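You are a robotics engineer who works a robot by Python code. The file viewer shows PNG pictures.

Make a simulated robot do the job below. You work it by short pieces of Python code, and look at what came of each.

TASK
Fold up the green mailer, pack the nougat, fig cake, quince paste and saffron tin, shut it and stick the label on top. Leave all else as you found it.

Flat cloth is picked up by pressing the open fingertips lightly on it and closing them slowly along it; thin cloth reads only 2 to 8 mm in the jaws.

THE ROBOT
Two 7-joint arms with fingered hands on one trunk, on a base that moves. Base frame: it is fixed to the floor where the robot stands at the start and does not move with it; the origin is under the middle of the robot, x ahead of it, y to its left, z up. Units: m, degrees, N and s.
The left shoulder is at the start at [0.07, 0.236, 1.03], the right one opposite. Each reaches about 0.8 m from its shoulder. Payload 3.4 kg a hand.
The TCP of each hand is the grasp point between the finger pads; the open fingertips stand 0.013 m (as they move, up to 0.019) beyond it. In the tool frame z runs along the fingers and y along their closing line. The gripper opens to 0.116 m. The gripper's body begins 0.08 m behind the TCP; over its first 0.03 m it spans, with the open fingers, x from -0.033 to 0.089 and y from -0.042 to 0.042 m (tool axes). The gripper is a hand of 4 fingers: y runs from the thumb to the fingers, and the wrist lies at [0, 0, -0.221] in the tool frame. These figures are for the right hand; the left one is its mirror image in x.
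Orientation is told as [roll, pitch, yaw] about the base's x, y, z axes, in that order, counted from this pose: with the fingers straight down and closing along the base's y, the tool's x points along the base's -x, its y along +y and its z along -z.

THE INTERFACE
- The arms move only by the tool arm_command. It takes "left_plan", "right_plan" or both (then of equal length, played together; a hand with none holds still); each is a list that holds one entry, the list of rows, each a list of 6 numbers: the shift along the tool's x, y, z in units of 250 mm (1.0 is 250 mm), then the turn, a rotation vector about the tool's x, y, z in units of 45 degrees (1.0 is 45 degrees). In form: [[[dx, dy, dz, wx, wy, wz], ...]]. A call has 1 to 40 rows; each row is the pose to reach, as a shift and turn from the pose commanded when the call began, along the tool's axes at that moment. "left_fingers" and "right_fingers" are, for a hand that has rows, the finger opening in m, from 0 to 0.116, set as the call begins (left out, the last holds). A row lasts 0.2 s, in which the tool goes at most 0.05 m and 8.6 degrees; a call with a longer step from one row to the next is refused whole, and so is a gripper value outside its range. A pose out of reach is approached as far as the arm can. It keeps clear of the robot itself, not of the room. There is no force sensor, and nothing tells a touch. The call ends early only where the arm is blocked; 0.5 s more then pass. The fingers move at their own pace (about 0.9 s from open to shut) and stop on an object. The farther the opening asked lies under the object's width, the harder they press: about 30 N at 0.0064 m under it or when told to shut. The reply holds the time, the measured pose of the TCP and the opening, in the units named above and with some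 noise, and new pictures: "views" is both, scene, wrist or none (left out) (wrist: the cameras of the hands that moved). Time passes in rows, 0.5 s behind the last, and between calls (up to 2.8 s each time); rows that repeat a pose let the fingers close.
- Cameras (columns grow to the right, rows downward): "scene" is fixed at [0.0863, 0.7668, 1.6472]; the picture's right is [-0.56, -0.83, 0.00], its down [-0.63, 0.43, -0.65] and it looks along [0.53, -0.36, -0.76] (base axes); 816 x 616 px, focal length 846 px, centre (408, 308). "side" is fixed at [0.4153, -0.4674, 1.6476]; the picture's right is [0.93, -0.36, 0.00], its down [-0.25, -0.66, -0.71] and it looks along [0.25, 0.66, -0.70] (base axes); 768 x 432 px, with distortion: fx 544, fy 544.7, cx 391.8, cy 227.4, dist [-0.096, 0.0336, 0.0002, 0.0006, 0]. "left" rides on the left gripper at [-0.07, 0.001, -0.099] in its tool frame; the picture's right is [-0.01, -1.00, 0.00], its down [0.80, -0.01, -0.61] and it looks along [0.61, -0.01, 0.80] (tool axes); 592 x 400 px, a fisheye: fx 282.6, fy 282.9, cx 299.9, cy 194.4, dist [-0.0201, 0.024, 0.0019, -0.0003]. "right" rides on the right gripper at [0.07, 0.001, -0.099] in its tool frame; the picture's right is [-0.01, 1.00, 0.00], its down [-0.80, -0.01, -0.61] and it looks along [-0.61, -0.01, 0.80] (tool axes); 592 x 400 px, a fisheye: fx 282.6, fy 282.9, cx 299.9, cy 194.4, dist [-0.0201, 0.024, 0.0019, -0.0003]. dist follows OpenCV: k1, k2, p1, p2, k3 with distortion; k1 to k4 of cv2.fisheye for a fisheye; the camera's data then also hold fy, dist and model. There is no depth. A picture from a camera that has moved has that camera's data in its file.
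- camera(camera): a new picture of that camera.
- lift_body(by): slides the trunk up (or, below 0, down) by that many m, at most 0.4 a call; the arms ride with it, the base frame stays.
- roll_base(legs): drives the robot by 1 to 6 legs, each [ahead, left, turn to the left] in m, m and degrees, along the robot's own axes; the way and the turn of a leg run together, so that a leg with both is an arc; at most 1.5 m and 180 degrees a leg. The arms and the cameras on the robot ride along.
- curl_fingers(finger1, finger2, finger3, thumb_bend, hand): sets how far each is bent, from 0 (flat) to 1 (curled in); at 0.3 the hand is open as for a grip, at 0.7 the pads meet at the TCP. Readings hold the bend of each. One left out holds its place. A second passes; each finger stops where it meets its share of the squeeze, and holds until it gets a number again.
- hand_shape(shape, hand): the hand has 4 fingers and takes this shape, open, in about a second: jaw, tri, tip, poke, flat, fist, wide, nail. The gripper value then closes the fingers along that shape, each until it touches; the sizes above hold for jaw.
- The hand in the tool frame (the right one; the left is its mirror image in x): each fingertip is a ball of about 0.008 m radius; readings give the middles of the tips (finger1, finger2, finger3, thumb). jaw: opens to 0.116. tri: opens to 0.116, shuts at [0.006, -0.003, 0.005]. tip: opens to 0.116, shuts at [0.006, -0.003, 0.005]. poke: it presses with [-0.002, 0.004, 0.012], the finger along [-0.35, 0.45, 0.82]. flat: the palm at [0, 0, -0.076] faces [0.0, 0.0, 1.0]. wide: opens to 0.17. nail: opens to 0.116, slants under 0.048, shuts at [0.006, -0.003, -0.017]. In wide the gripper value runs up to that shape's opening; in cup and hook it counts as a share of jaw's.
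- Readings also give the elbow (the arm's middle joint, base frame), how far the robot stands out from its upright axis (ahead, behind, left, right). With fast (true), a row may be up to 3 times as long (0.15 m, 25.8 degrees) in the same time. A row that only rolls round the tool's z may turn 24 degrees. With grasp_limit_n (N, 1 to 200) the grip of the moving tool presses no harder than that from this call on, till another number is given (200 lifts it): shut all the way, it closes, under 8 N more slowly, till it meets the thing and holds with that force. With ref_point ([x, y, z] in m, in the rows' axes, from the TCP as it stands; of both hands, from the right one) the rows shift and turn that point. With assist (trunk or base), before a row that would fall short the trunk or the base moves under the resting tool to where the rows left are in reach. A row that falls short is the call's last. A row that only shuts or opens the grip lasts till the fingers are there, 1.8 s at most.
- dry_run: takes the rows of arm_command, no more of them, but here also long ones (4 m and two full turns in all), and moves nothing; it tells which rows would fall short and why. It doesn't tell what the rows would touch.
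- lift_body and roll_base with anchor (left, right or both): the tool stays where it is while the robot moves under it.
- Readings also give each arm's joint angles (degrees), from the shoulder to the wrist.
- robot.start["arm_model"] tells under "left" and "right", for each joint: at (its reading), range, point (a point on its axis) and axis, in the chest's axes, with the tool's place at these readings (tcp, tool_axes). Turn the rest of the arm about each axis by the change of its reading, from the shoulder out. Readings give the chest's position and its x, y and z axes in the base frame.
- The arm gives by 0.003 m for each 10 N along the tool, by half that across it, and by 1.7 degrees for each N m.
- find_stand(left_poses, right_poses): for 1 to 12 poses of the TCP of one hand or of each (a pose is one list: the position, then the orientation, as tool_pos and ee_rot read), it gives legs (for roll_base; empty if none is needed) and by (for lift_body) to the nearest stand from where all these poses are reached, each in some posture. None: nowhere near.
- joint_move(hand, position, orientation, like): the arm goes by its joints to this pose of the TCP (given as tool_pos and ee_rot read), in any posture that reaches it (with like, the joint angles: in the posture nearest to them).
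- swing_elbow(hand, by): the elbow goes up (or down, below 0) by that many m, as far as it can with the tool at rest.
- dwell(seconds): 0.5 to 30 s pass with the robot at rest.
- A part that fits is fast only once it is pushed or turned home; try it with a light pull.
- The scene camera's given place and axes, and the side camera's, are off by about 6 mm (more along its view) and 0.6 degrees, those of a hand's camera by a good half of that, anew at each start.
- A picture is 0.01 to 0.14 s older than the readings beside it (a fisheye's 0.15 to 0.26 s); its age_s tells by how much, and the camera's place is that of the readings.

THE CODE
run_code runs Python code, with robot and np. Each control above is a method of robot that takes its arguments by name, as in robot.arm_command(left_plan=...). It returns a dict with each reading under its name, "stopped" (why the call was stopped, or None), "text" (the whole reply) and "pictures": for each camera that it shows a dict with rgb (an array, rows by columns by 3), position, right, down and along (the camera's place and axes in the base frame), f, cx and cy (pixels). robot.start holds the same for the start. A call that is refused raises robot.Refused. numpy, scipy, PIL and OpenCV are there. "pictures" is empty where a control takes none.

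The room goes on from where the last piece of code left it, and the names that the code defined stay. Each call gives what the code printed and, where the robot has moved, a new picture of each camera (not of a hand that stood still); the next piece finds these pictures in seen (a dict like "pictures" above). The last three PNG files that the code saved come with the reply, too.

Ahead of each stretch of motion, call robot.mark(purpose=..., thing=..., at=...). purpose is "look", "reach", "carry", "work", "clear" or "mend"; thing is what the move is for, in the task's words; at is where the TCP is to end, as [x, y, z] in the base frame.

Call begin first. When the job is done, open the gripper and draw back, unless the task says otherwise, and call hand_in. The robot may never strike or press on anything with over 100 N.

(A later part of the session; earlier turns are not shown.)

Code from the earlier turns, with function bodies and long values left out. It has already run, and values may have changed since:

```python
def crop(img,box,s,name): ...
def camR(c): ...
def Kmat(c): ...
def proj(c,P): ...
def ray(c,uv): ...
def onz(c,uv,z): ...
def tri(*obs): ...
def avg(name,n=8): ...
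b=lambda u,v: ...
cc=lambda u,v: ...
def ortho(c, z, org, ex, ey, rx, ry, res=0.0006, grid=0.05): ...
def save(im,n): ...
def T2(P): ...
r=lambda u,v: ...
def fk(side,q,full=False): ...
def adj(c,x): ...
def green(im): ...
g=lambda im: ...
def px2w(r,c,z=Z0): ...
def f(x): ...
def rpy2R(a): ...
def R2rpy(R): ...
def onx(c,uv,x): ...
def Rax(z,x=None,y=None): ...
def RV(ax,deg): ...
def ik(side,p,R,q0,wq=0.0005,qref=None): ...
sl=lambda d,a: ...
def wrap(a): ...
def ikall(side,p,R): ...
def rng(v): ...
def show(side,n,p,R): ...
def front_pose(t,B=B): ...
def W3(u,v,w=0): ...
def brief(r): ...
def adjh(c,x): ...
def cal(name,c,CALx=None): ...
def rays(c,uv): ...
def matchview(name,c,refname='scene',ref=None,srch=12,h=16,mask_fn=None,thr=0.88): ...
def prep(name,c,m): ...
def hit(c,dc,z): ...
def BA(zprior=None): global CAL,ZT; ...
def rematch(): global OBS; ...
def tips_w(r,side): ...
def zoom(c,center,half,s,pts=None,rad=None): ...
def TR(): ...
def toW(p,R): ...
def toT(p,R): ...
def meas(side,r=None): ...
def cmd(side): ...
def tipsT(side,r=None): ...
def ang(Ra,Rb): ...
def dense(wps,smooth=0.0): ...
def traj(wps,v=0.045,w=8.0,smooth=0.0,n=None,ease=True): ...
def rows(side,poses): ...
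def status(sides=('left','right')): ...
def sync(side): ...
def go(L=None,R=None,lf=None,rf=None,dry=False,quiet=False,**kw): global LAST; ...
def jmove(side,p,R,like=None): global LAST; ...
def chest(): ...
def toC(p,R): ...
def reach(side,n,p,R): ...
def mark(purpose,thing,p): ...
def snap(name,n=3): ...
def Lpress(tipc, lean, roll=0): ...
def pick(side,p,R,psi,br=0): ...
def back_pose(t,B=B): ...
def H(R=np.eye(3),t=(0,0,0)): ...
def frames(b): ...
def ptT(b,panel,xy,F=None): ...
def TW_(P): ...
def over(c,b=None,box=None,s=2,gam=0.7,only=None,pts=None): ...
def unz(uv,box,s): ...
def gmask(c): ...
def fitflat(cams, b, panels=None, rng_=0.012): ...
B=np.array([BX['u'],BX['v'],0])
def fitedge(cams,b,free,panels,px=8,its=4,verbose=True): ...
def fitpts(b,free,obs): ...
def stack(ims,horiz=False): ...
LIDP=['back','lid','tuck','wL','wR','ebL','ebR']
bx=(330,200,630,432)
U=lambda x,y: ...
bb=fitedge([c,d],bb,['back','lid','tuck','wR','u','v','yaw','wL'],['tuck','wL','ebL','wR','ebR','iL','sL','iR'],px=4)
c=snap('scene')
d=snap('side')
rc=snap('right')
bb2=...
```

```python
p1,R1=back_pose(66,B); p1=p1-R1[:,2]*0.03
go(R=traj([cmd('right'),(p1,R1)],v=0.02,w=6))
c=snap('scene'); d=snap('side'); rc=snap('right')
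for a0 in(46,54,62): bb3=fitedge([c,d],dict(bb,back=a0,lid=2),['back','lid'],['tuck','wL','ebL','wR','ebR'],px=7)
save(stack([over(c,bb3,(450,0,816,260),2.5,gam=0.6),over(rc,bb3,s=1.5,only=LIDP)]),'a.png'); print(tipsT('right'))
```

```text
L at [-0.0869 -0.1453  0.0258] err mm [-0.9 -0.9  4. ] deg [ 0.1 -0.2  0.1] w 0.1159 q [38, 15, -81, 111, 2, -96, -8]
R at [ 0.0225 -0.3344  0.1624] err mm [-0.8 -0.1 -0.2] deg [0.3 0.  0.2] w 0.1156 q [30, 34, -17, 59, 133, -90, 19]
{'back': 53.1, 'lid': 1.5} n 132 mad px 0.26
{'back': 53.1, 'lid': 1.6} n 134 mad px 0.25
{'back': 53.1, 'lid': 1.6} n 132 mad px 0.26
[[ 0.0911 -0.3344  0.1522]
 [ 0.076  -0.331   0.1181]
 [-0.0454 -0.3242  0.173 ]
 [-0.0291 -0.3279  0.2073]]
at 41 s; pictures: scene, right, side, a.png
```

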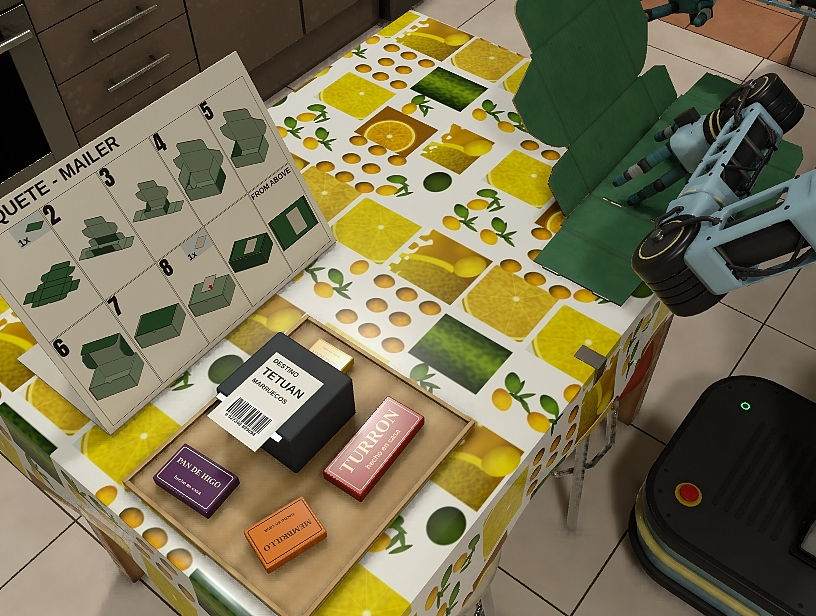

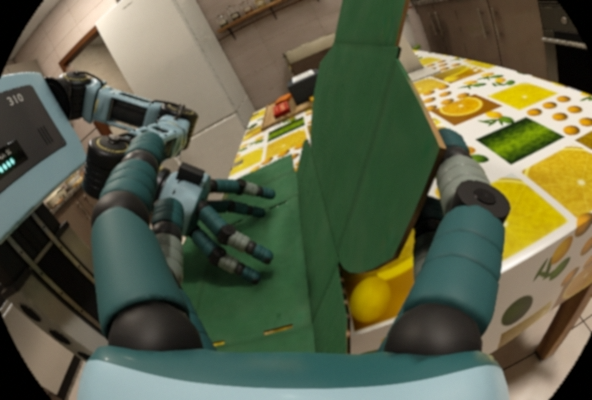

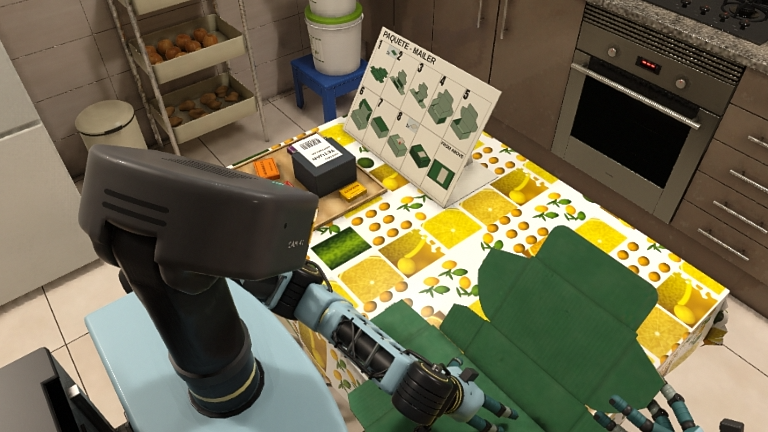

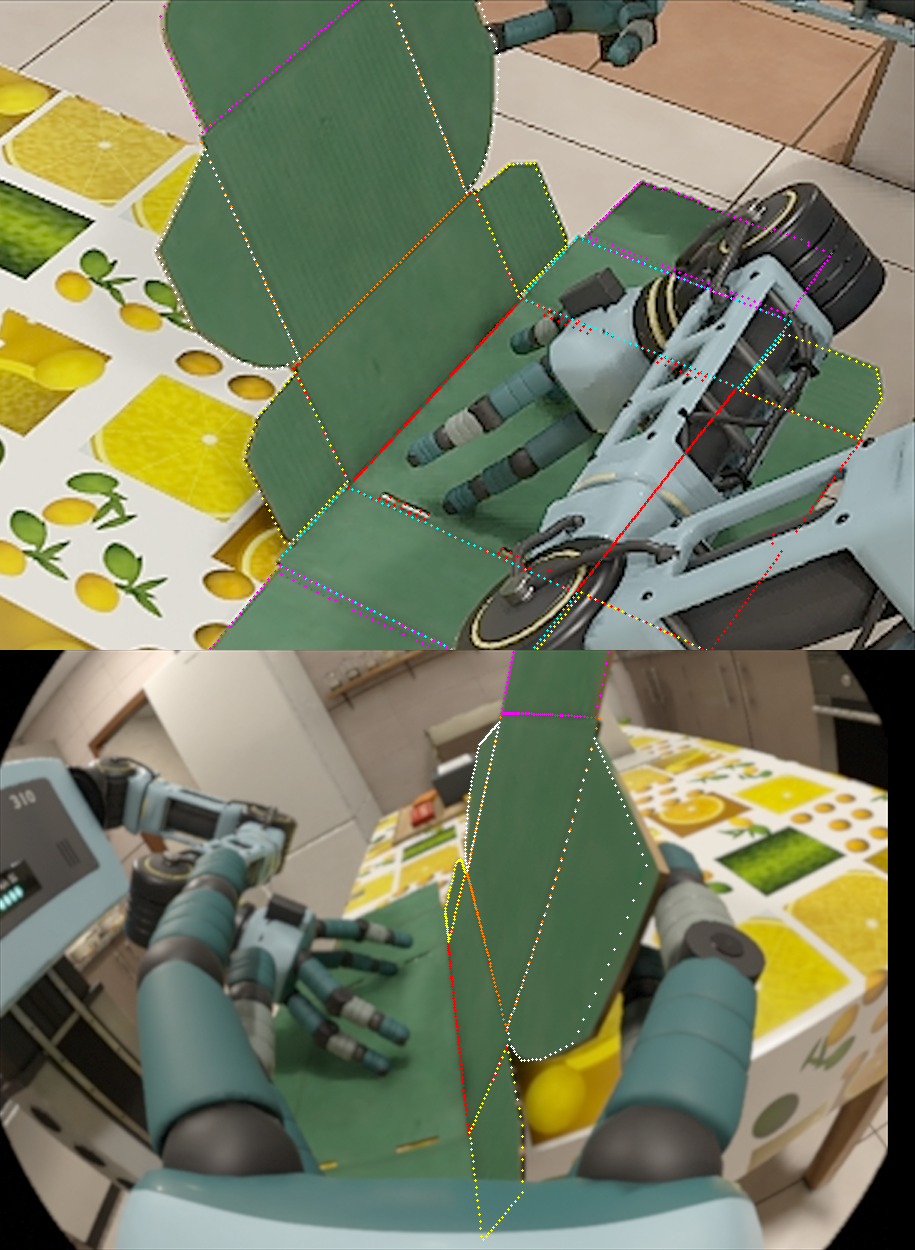

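```python
def back_out(t):
    p,R=back_pose(t,B); return p-R[:,2]*0.03,R
go(R=traj([cmd('right')]+[back_out(t) for t in range(64,43,-2)],v=0.025,w=7))
c=snap('scene'); d=snap('side'); rc=snap('right')
for a0 in(32,40,48): bb4=fitedge([c,d],dict(bb,back=a0,lid=1,wR=2),['back','lid'],['tuck','wL','ebL','wR','ebR'],px=7)
save(stack([over(c,bb4,(450,0,816,260),2.5,gam=0.6),over(rc,bb4,s=1.5,only=LIDP)]),'a.png'); print(tipsT('right'))
```

```text
L at [-0.0871 -0.1451  0.0259] err mm [-1.1 -0.7  4.1] deg [ 0.2 -0.2  0.2] w 0.1159 q [38, 15, -81, 111, 2, -96, -8]
R at [ 0.0738 -0.3312  0.1286] err mm [-0.8  1.8  0.6] deg [ 0.  -0.2  0.1] w 0.1156 q [33, 30, -19, 50, 132, -80, 36]
{'back': 37.0, 'lid': -2.0} n 154 mad px 0.25
{'back': 37.0, 'lid': -1.9} n 155 mad px 0.26
{'back': 37.0, 'lid': -2.0} n 154 mad px 0.25
[[ 0.1321 -0.3407  0.0923]
 [ 0.1061 -0.3313  0.0671]
 [ 0.0181 -0.3119  0.1654]
 [ 0.0452 -0.3218  0.1904]]
at 42 s; pictures: scene, right, side, a.png
```

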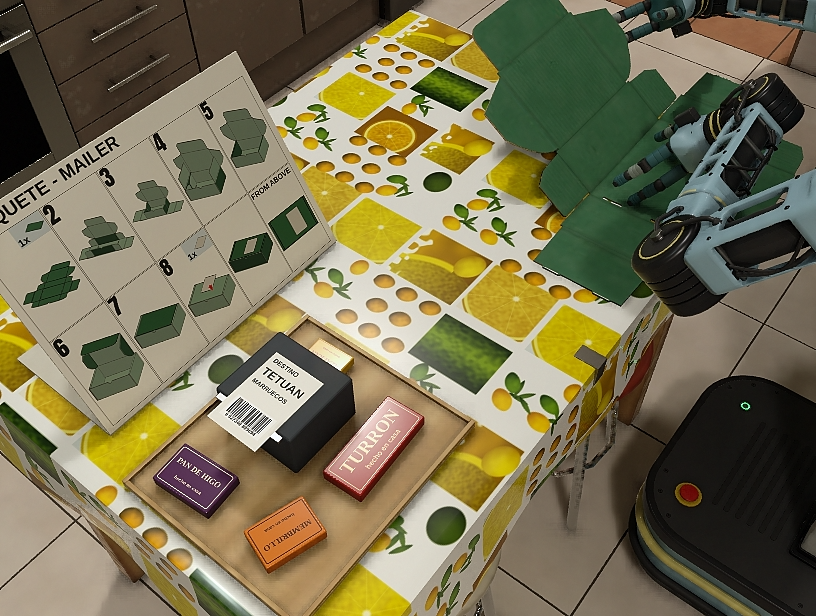

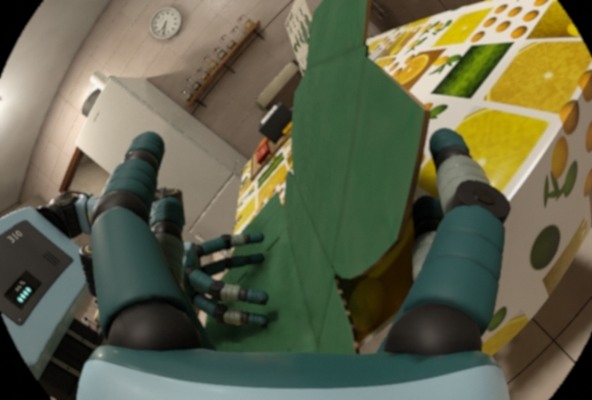

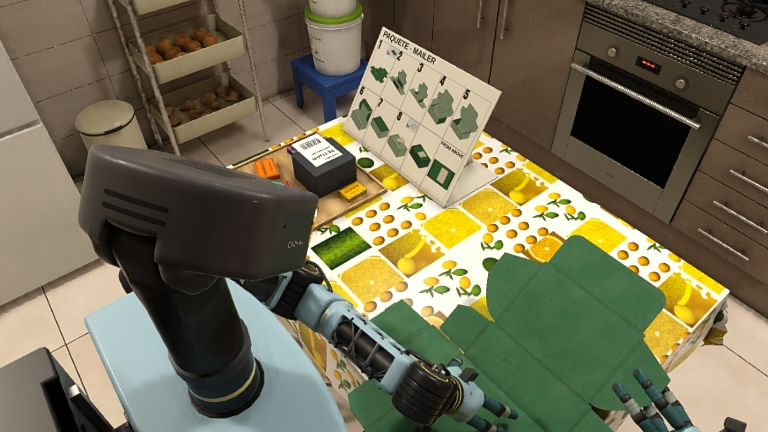

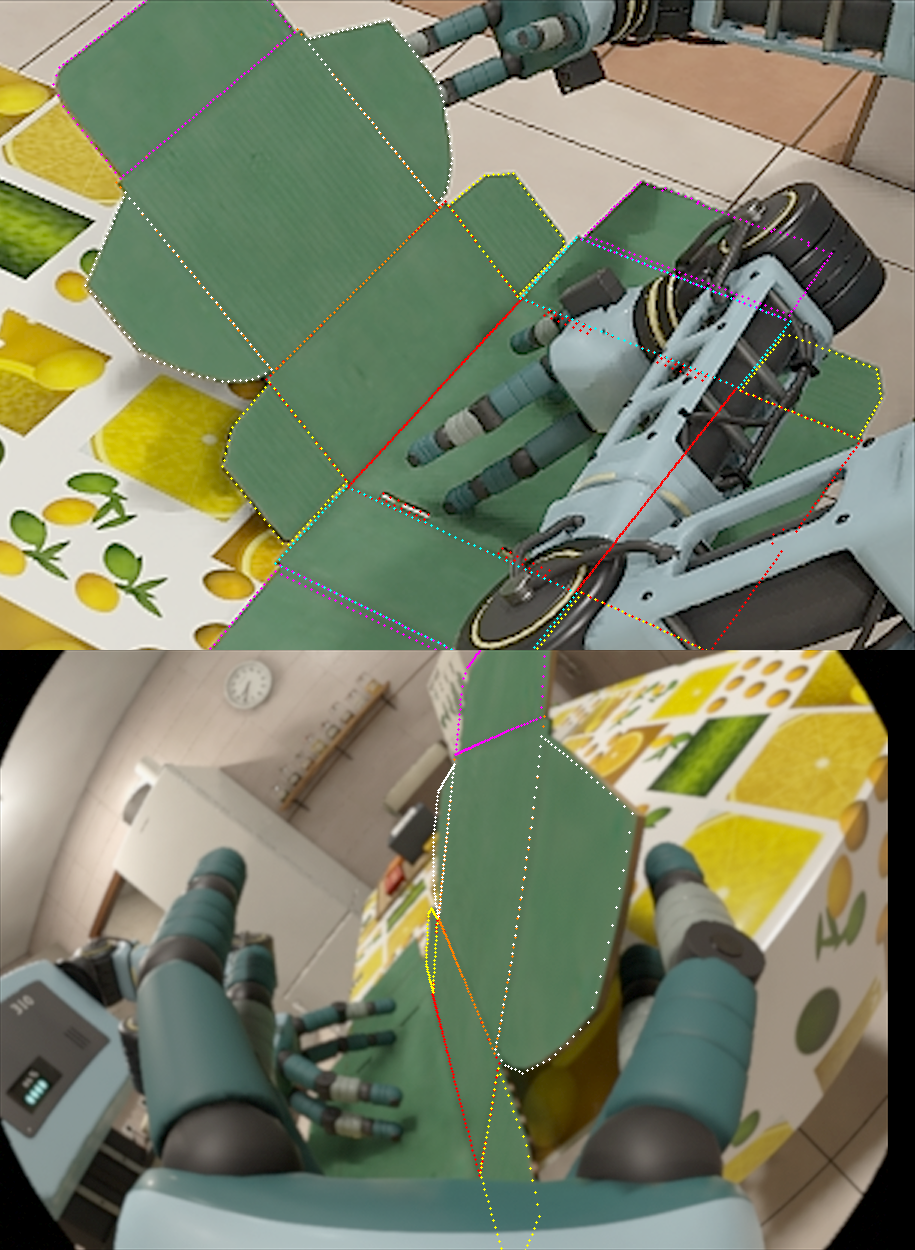

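```python
BX=dict(bb4); B=np.array([BX['u'],BX['v'],0])
def back2(t,B=B):
    Q=RV([0,-1,0],t); yaw=np.interp(t,[35,80,120,170],[18,0,0,-12]); slp=np.interp(t,[35,80,130,170],[-8,0,0,8])
    dep=np.interp(t,[35,125,170],[0.13,0.13,0.148]); rr=np.interp(t,[35,125,170],[0.175,0.175,0.188])
    z=Q@np.array([np.sin(np.radians(yaw)),np.cos(np.radians(yaw)),np.tan(np.radians(slp))])
    return B+[0.0765,0,0.001]+Q@[rr,-dep,0.005],Rax(z,y=Q@[0,0,-1])
RS=RV([1,0,0],-14)@Rax([0,0,-1],x=[0,-1,0]); pS=B+[0,0.25,0.005]-RS@np.array([-0.019,0,0.005])
print(pS+(RS@np.array([[-0.019,.053,.005],[0.019,-.053,.005]]).T).T-B); reach('left','S',pS,RS)
p0,R0_=cmd('left')
wl=[(p0,R0_),(p0+[-0.005,0.01,0.035],R0_),(pS+[0,0,0.04],RS),(pS+[0,0,0.012],RS)]
Lp=traj(wl,smooth=0.012)+traj([wl[-1],(pS,RS)],n=3,ease=False)
arc=traj([back2(t) for t in range(37,171,1)],v=0.03,w=7)
Rp=traj([cmd('right'),back2(37)],n=len(Lp))
go(L=Lp,R=Rp,dry=True); go(R=traj([cmd('right'),back2(37)])+arc,dry=True)
mark('reach','green mailer',pS)
go(L=Lp,R=Rp,lf=0.09,rf=0.06)
print(tipsT('left')-B)
```

```text
[[-0.053   0.25    0.005 ]
 [ 0.053   0.2131  0.0142]]
l S d=0.35 b0: 15..123 | b1: 15..123 | b2: 132..138 | b3: 132..138 ('best', [60, 0, 21, 50, -39, 117, 62, -87, -134, 27])
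every row is in reach
left fingertips at the last pose, as now bent (base frame): [[0.562, 0.084, 0.755], [0.574, 0.049, 0.765], [0.699, 0.089, 0.764], [0.688, 0.124, 0.755]]
right fingertips at the last pose, as now bent (base frame): [[0.999, -0.184, 0.818], [0.968, -0.182, 0.796], [0.892, -0.189, 0.904], [0.923, -0.191, 0.926]]
every row is in reach
right fingertips at the last pose, as now bent (base frame): [[0.634, -0.293, 0.846], [0.671, -0.289, 0.839], [0.652, -0.314, 0.711], [0.615, -0.318, 0.717]]
L at [-0.1114  0.0559  0.0208] err mm [-0.4 -0.5  6.4] deg [0.2 0.1 0.1] w 0.0886 q [52, 62, -75, 117, 74, -70, -126]
R at [ 0.1014 -0.3069  0.1108] err mm [-0.9 -0.5  0.5] deg [ 0.  -0.1  0.2] w 0.0593 q [42, 23, -22, 33, 130, -82, 37]
[[-0.0536  0.2499  0.0125]
 [-0.0533  0.2124  0.0204]
 [ 0.0525  0.2129  0.021 ]
 [ 0.053   0.2485  0.0122]]
at 46 s; pictures: scene, right, left, side
```

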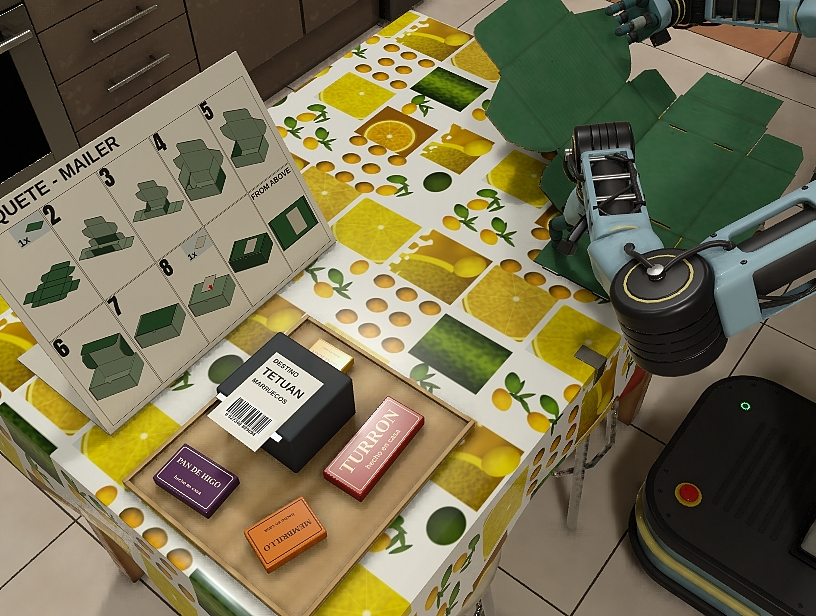

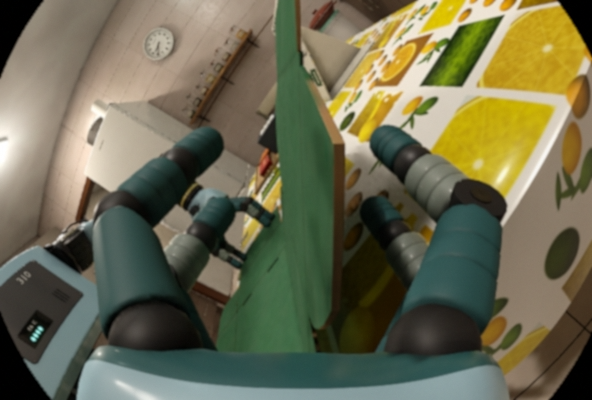

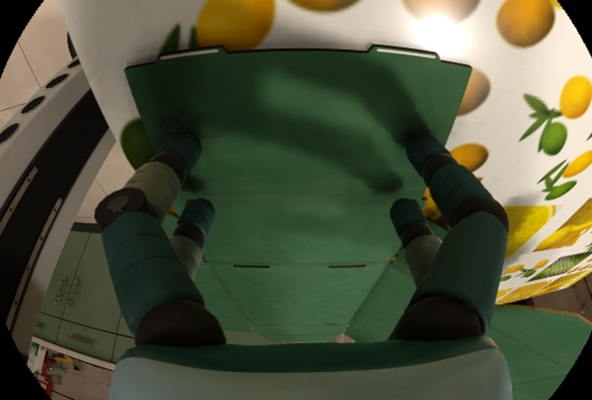

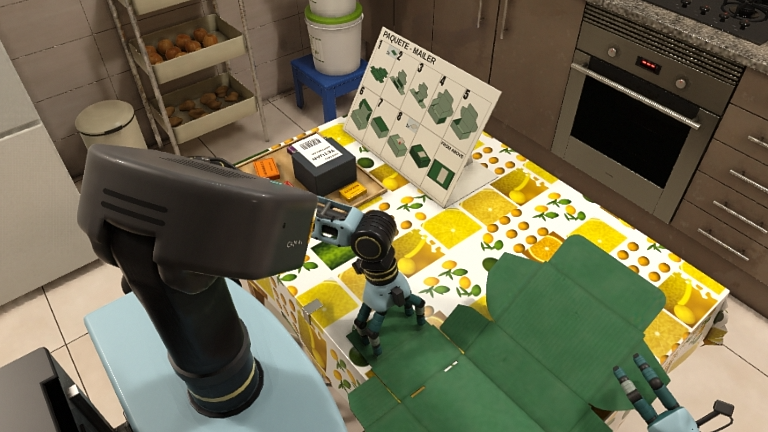

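```python
mark('work','green mailer',back2(170)[0])
go(R=[cmd('right')]+traj([back2(t) for t in range(37,136,1)],v=0.028,w=7),rf=0.014)
c=snap('scene'); d=snap('side'); rc=snap('right'); lc=snap('left')
bb=fitedge([c,d],dict(BX,back=132,lid=5,wR=5),['back','lid','u','v','yaw'],['tuck','wL','ebL','wR','ebR','iR','sR','iL','efR','efL'],px=6)
save(stack([over(c,bb,(500,0,816,320),2.5,gam=0.6),over(d,bb,(300,240,600,432),3)]),'a.png')
```

```text
L at [-0.1113  0.0559  0.0213] err mm [-0.4 -0.5  6.9] deg [ 0.4 -0.2 -0.3] w 0.0916 q [54, 62, -77, 117, 75, -70, -126]
R at [-0.1655 -0.3115  0.1234] err mm [-1.7 -1.1  0.1] deg [ 0.2 -0.1 -0. ] w 0.0139 q [-18, 37, 8, 105, 125, -86, -46]
{'back': 128.6, 'lid': 11.4, 'u': -0.1108, 'v': -0.1766, 'yaw': 0.1} n 67 mad px 0.60
at 51 s; pictures: scene, right, left, side, a.png
```

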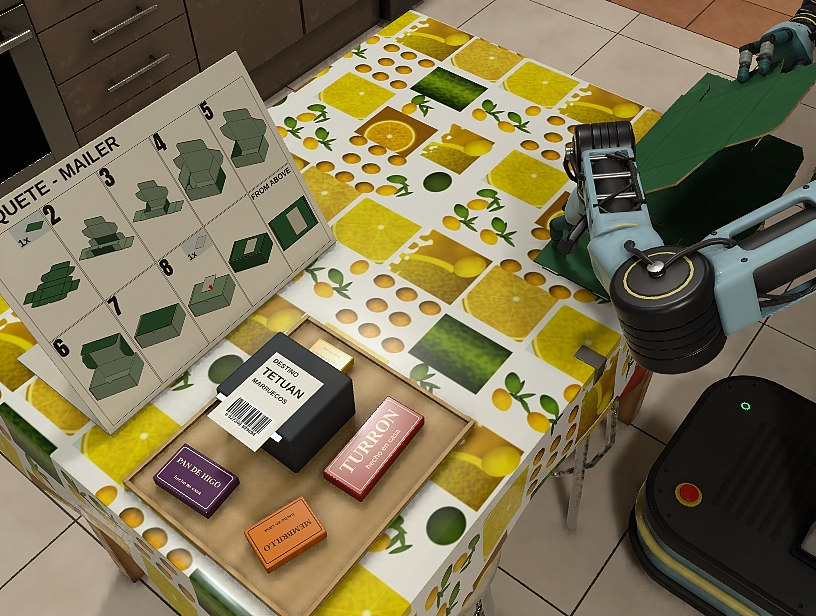

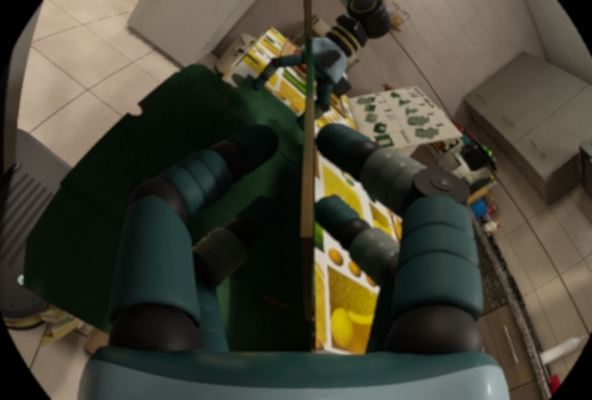

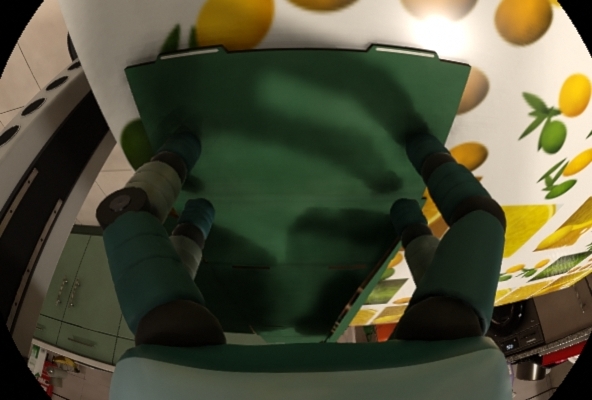

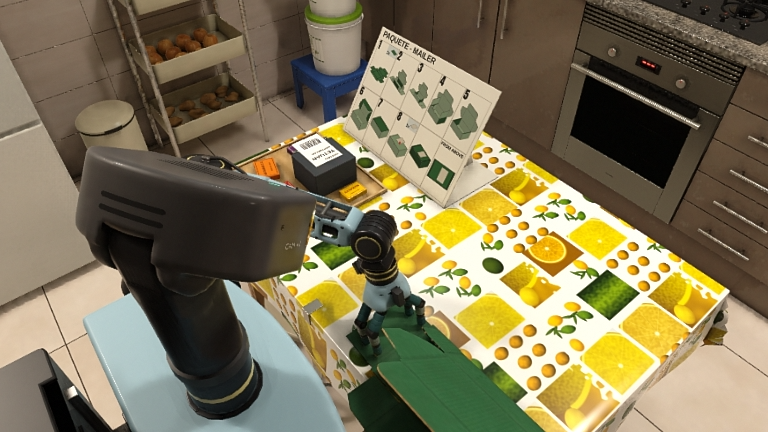

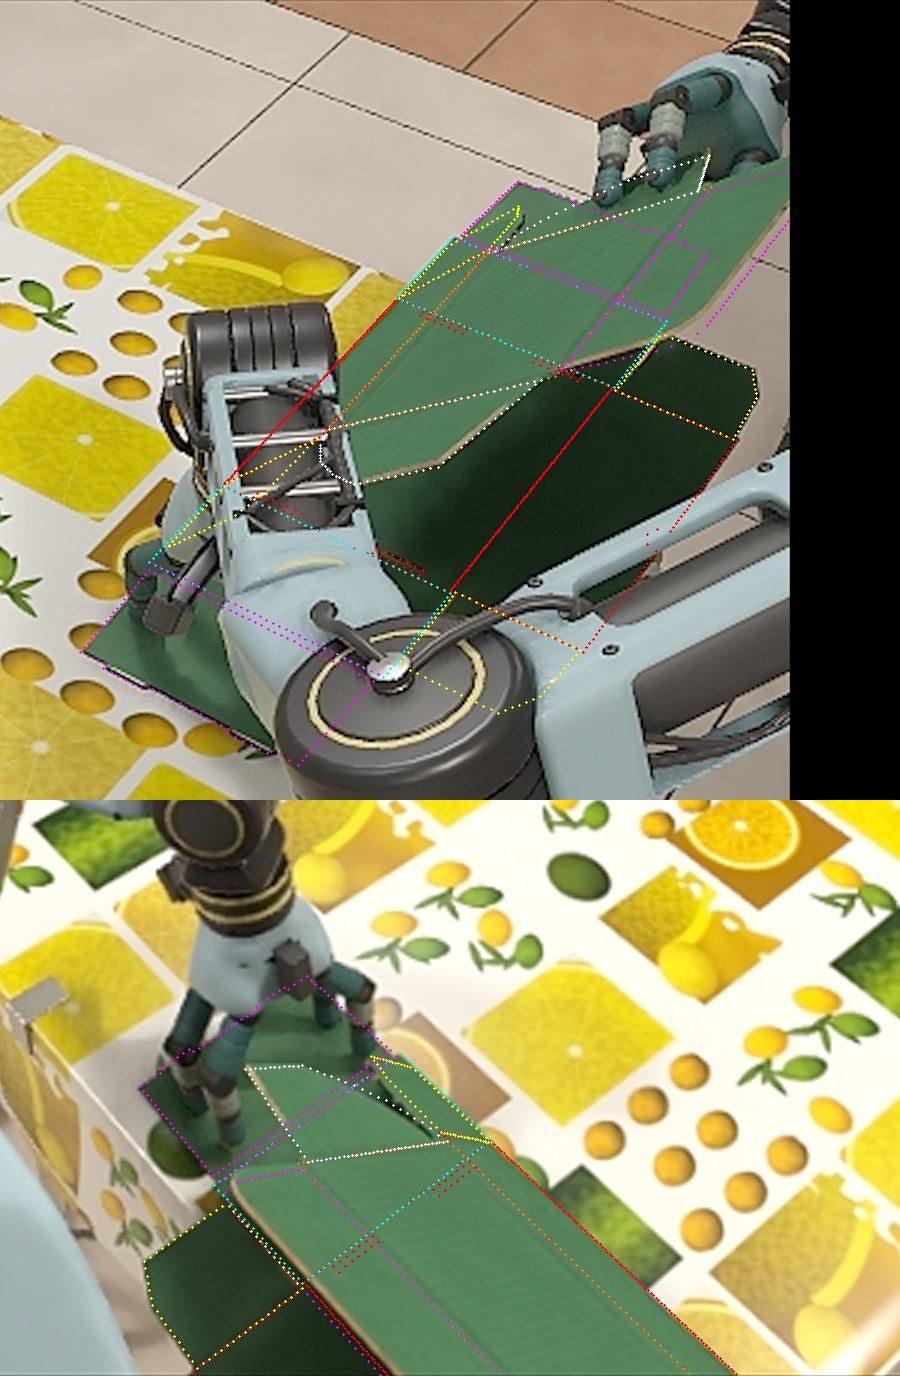

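```python
go(R=traj([back2(t) for t in range(135,172,1)],v=0.022,w=6)+[back2(171)]*8)
c=snap('scene'); d=snap('side'); rc=snap('right'); lc=snap('left')
bb=fitedge([c,d],dict(BX,back=168,lid=5,wR=5),['back','lid'],['tuck','wL','ebL','wR','ebR'],px=6)
save(stack([over(c,bb,(500,0,816,320),2.5,gam=0.6),over(lc,bb,s=1.6,gam=0.5,only=LIDP)]),'a.png'); print(tipsT('right')-B)
```

```text
L at [-0.1101  0.0554  0.0216] err mm [ 0.9 -1.   7.2] deg [ 0.2  0.2 -0.1] w 0.0903 q [54, 62, -76, 117, 75, -70, -126]
R at [-0.2209 -0.3249  0.0274] err mm [ 0.  -0.5  1.9] deg [-0.2 -0.6  0.1] w 0.0151 q [-33, 27, 15, 104, 112, -85, -95]
{'back': 158.2, 'lid': 18.0} n 25 mad px 2.03
[[-0.1249 -0.1386  0.0438]
 [-0.088  -0.1457  0.0388]
 [-0.093  -0.1508  0.0095]
 [-0.1299 -0.1411  0.0144]]
at 54 s; pictures: scene, right, side, a.png
```

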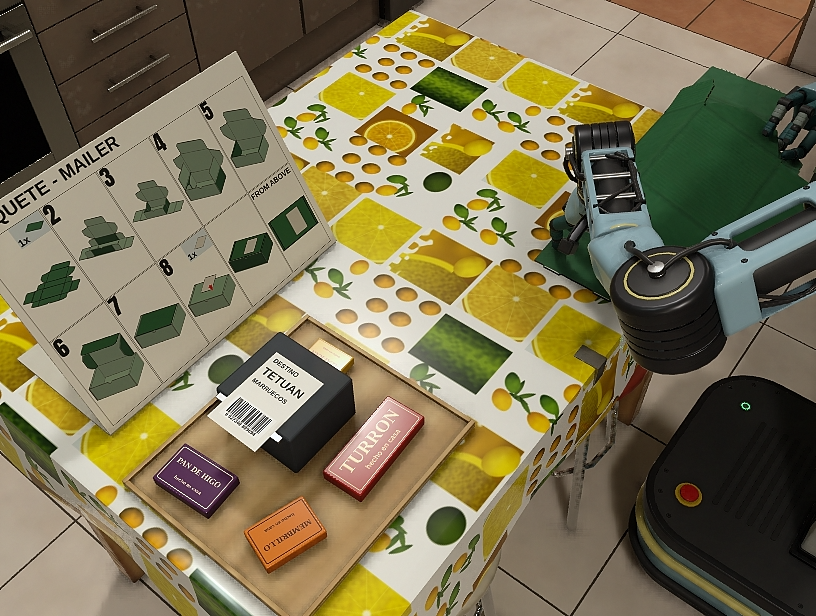

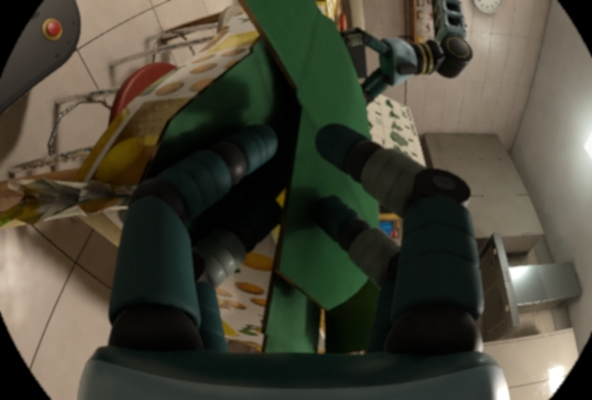

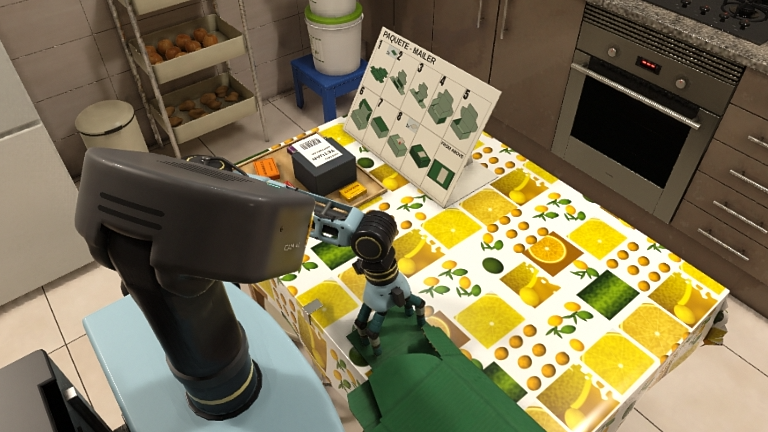

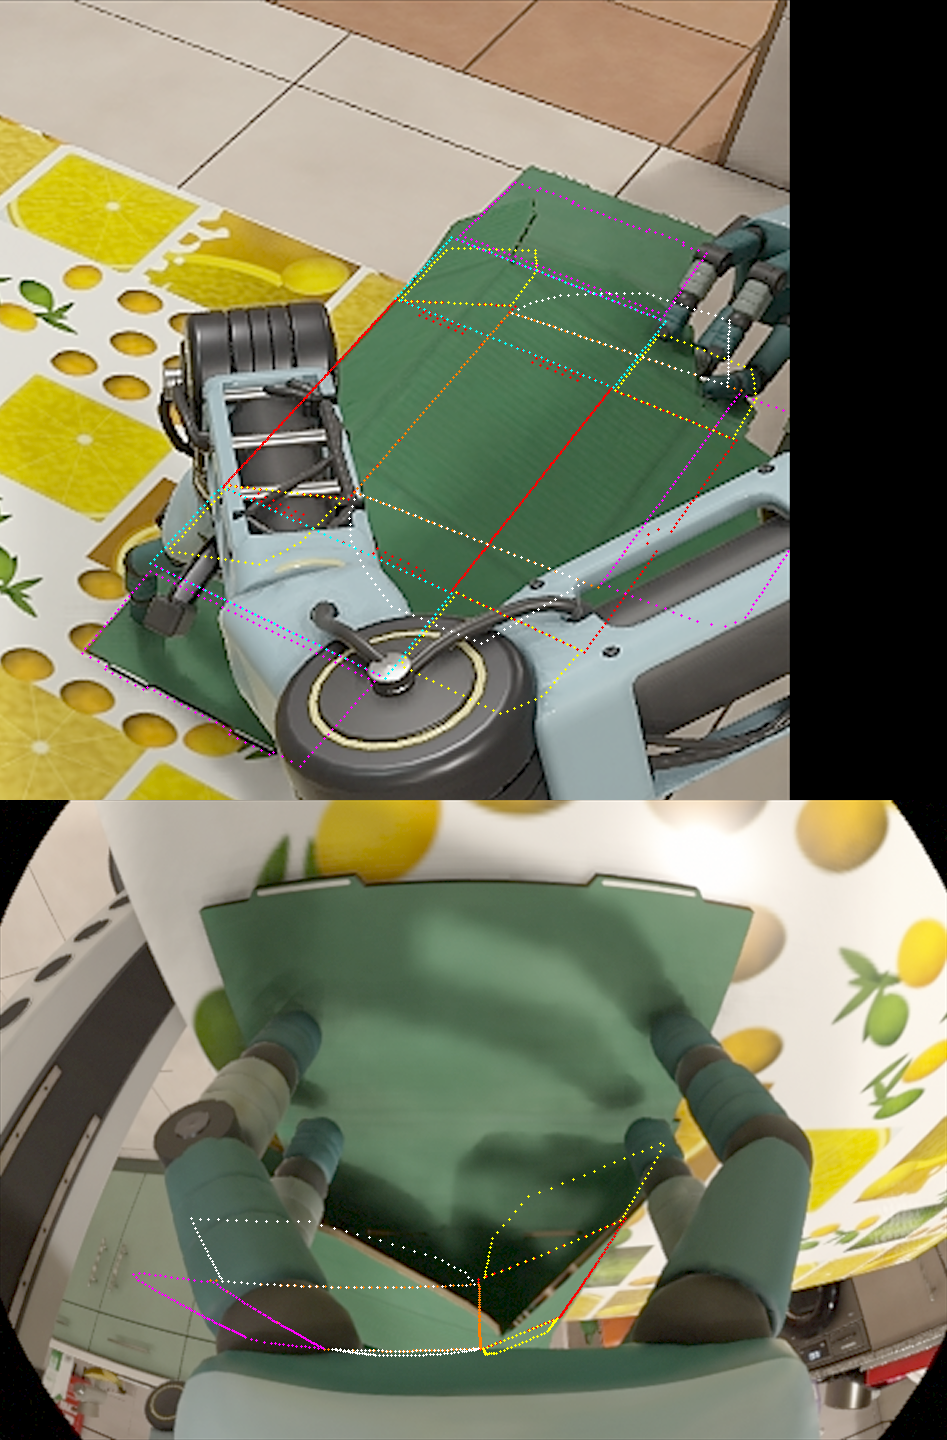

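```python
c=snap('scene',6); d=snap('side',6); rc=snap('right',6); lc=snap('left',6)
t1=dict(BX,back=135,lid=65,wR=20)
save(stack([over(c,t1,(600,40,816,260),4.5,gam=0.6),over(d,t1,(320,300,560,432),4.5,gam=0.6)]),'a.png')
save(stack([over(lc,t1,(130,180,480,360),3,gam=0.45,only=LIDP),over(rc,t1,s=1.8,gam=0.55)]),'b.png')
```

```text
at 54 s; pictures: a.png, b.png
```

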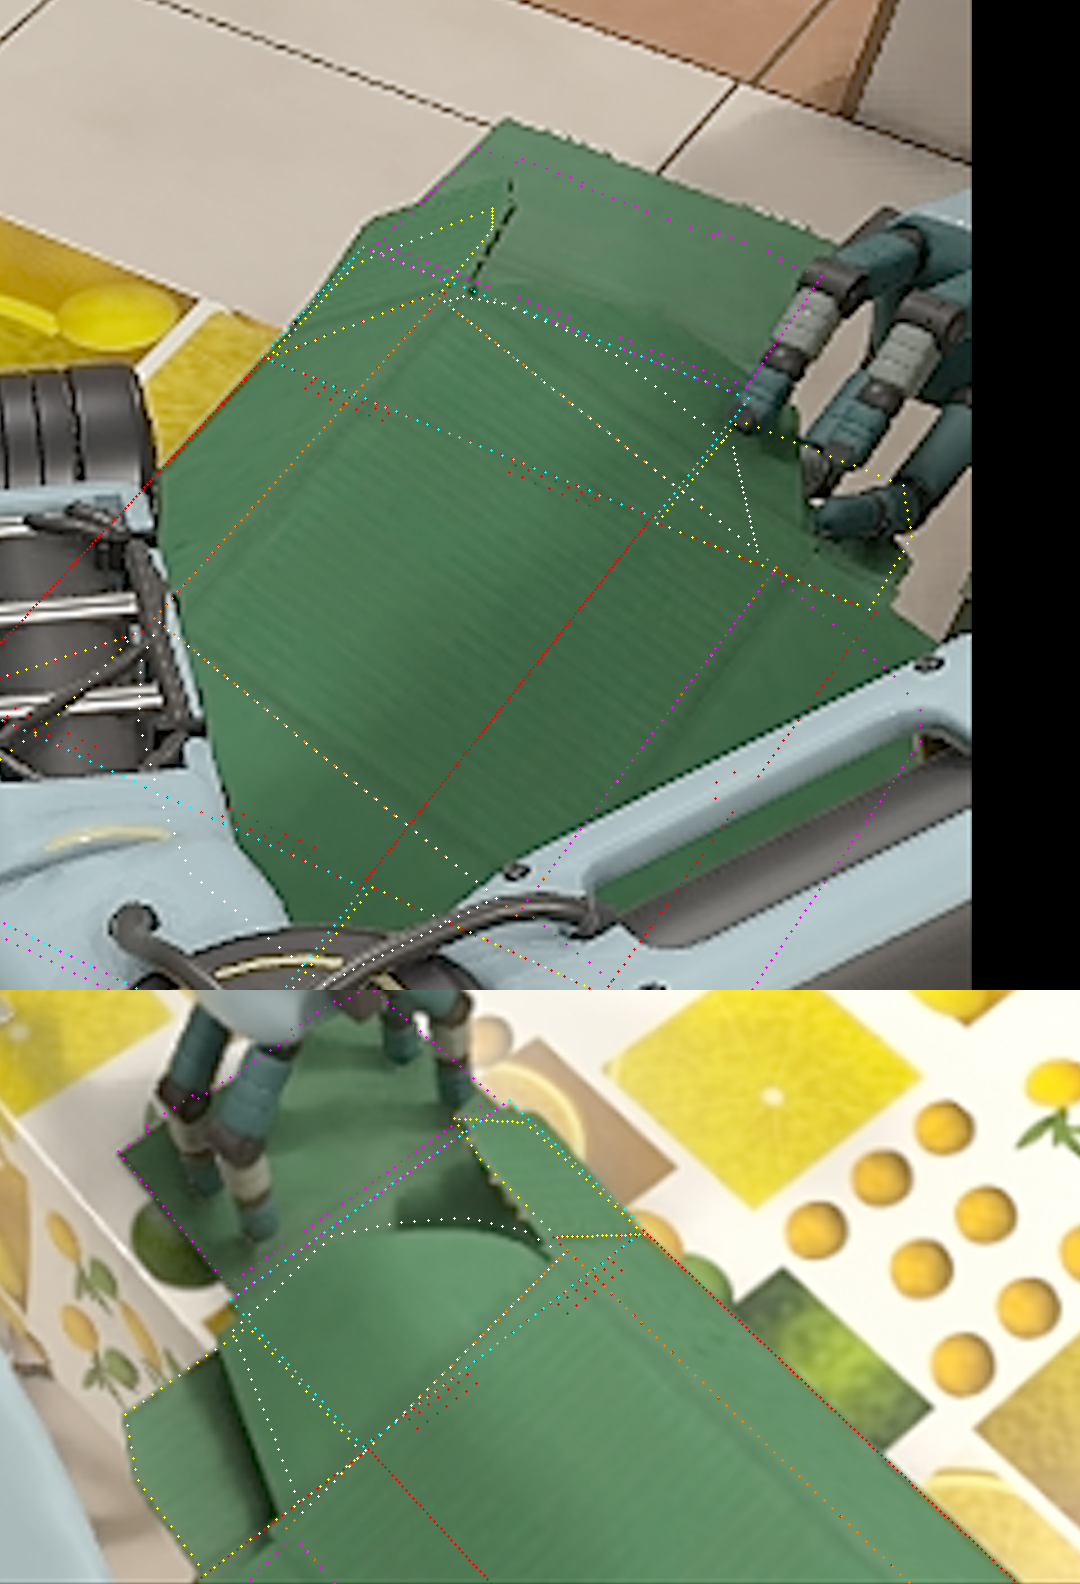

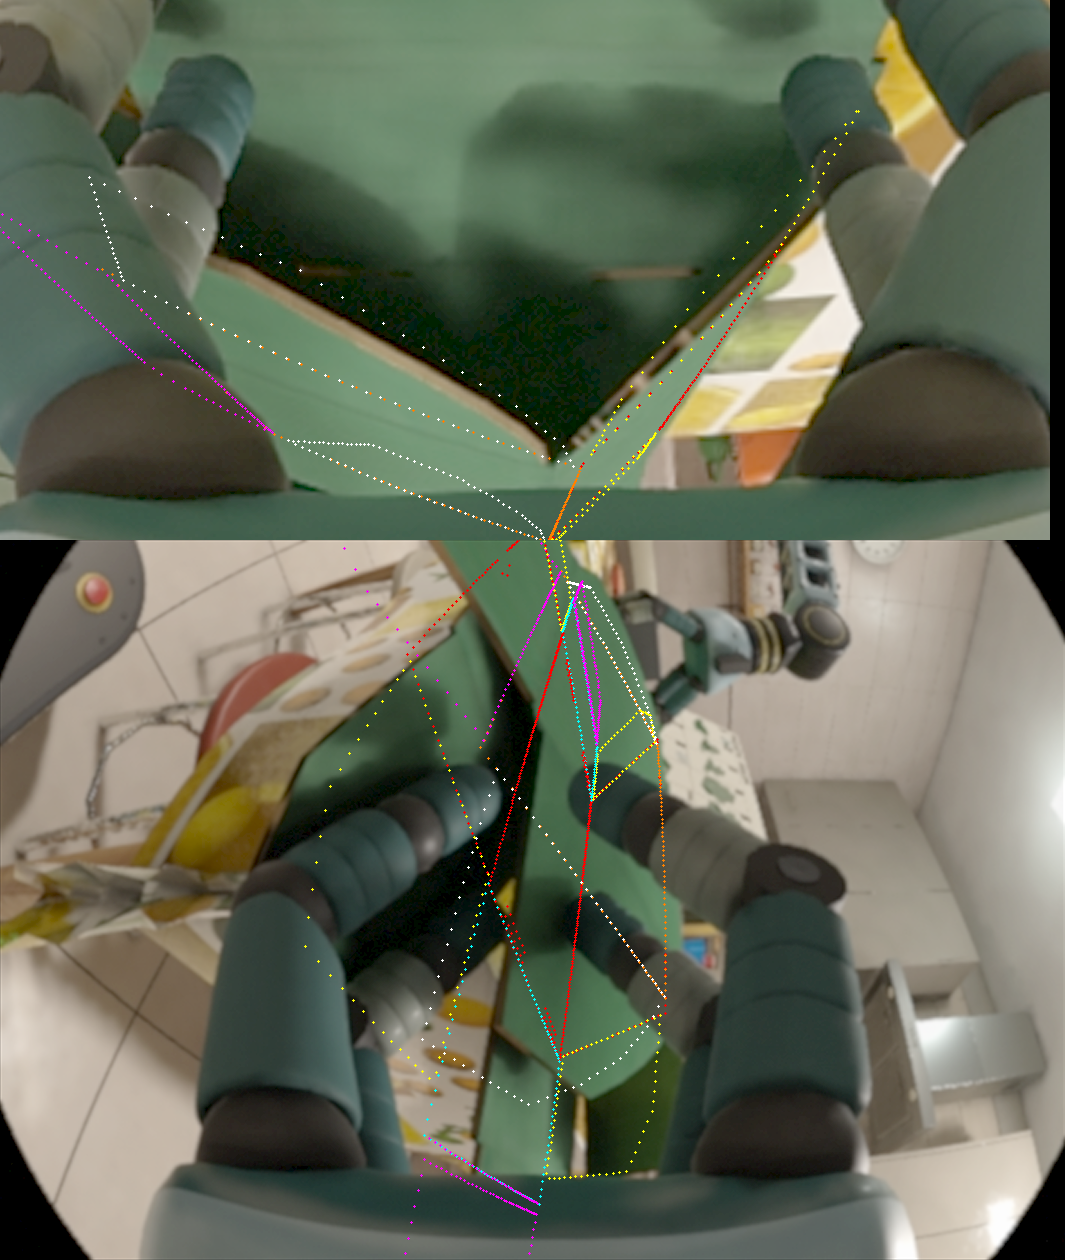

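```python
go(R=traj([back2(t) for t in range(171,144,-1)],v=0.028,w=7,ease=False),quiet=True)
def back2o(t,o):
    p,R=back2(t); return p-R[:,2]*o,R
go(R=traj([back2o(t,np.interp(t,[100,145],[0.025,0])) for t in range(145,94,-1)],v=0.028,w=7),rf=0.116)
c=snap('scene'); d=snap('side'); rc=snap('right'); lc=snap('left')
t1=dict(BX,back=75,lid=28,wR=8)
save(stack([over(c,t1,(500,0,816,280),2.5,gam=0.6,only=LIDP),over(d,t1,(330,220,640,432),3,only=LIDP)]),'a.png')
```

```text
L at [-0.1111  0.056   0.0207] err mm [-0.1 -0.4  6.3] deg [ 0.4 -0.5  0.3] w 0.0905 q [54, 62, -77, 118, 74, -70, -126]
R at [-0.0557 -0.3318  0.1766] err mm [-1.  -0.3  1.7] deg [ 0.  0. -0.] w 0.1159 q [14, 42, -10, 82, 133, -89, -3]
at 58 s; pictures: scene, right, side, a.png
```

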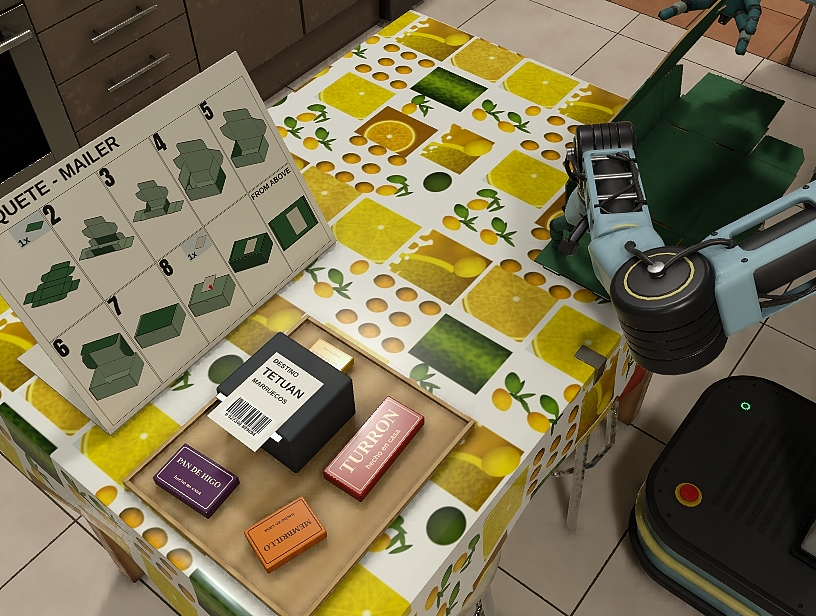

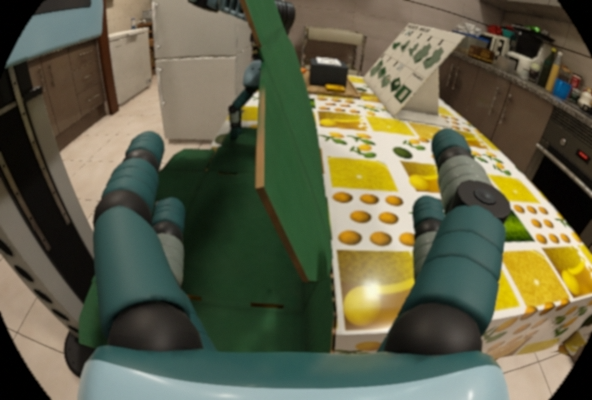

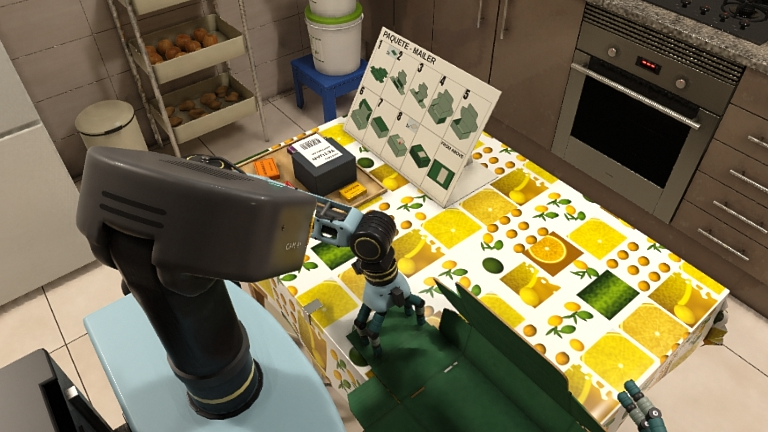

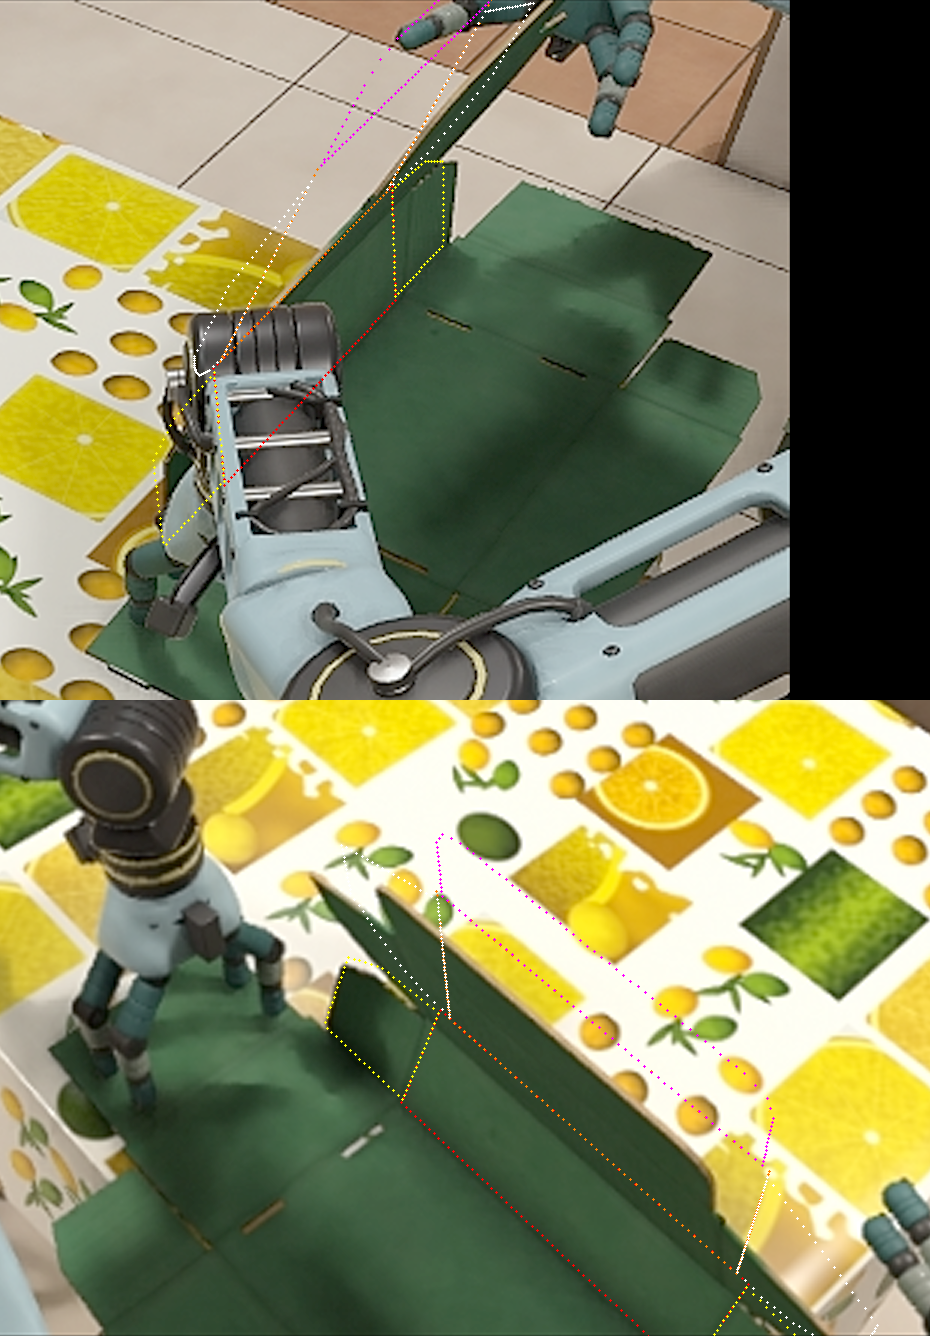

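```python
c=snap('scene',6); d=snap('side',6); rc=snap('right',6); lc=snap('left',6)
bx=(330,220,640,432); U=lambda x,y:np.array(unz((x,y-700),bx,3))
t1=fitpts(dict(BX,back=80,lid=35,wR=8),['back','lid'],[(d,'wL',(0.116,0.075),U(313,876)),(d,'ebL',(0.065,0.073),U(343,966)),(d,'tuck',(0.072,0.093),U(381,889))])
t1=fitedge([c,d,rc],t1,['back','lid','u','v','yaw','wR'],['tuck','wL','ebL','wR','ebR','iR','sR','iL','efR','efL','lid'],px=4)
save(stack([over(c,t1,(560,0,816,240),4,gam=0.6),over(rc,t1,s=1.8,gam=0.6)]),'a.png')
```

```text
{'back': 79.9, 'lid': 32.5} res [-1.7 -1.4 -0.4 -2.   0.8  0.7]
{'back': 78.2, 'lid': 33.2, 'u': -0.1131, 'v': -0.1771, 'yaw': -0.1, 'wR': 3.0} n 110 mad px 0.72
at 58 s; pictures: a.png
```

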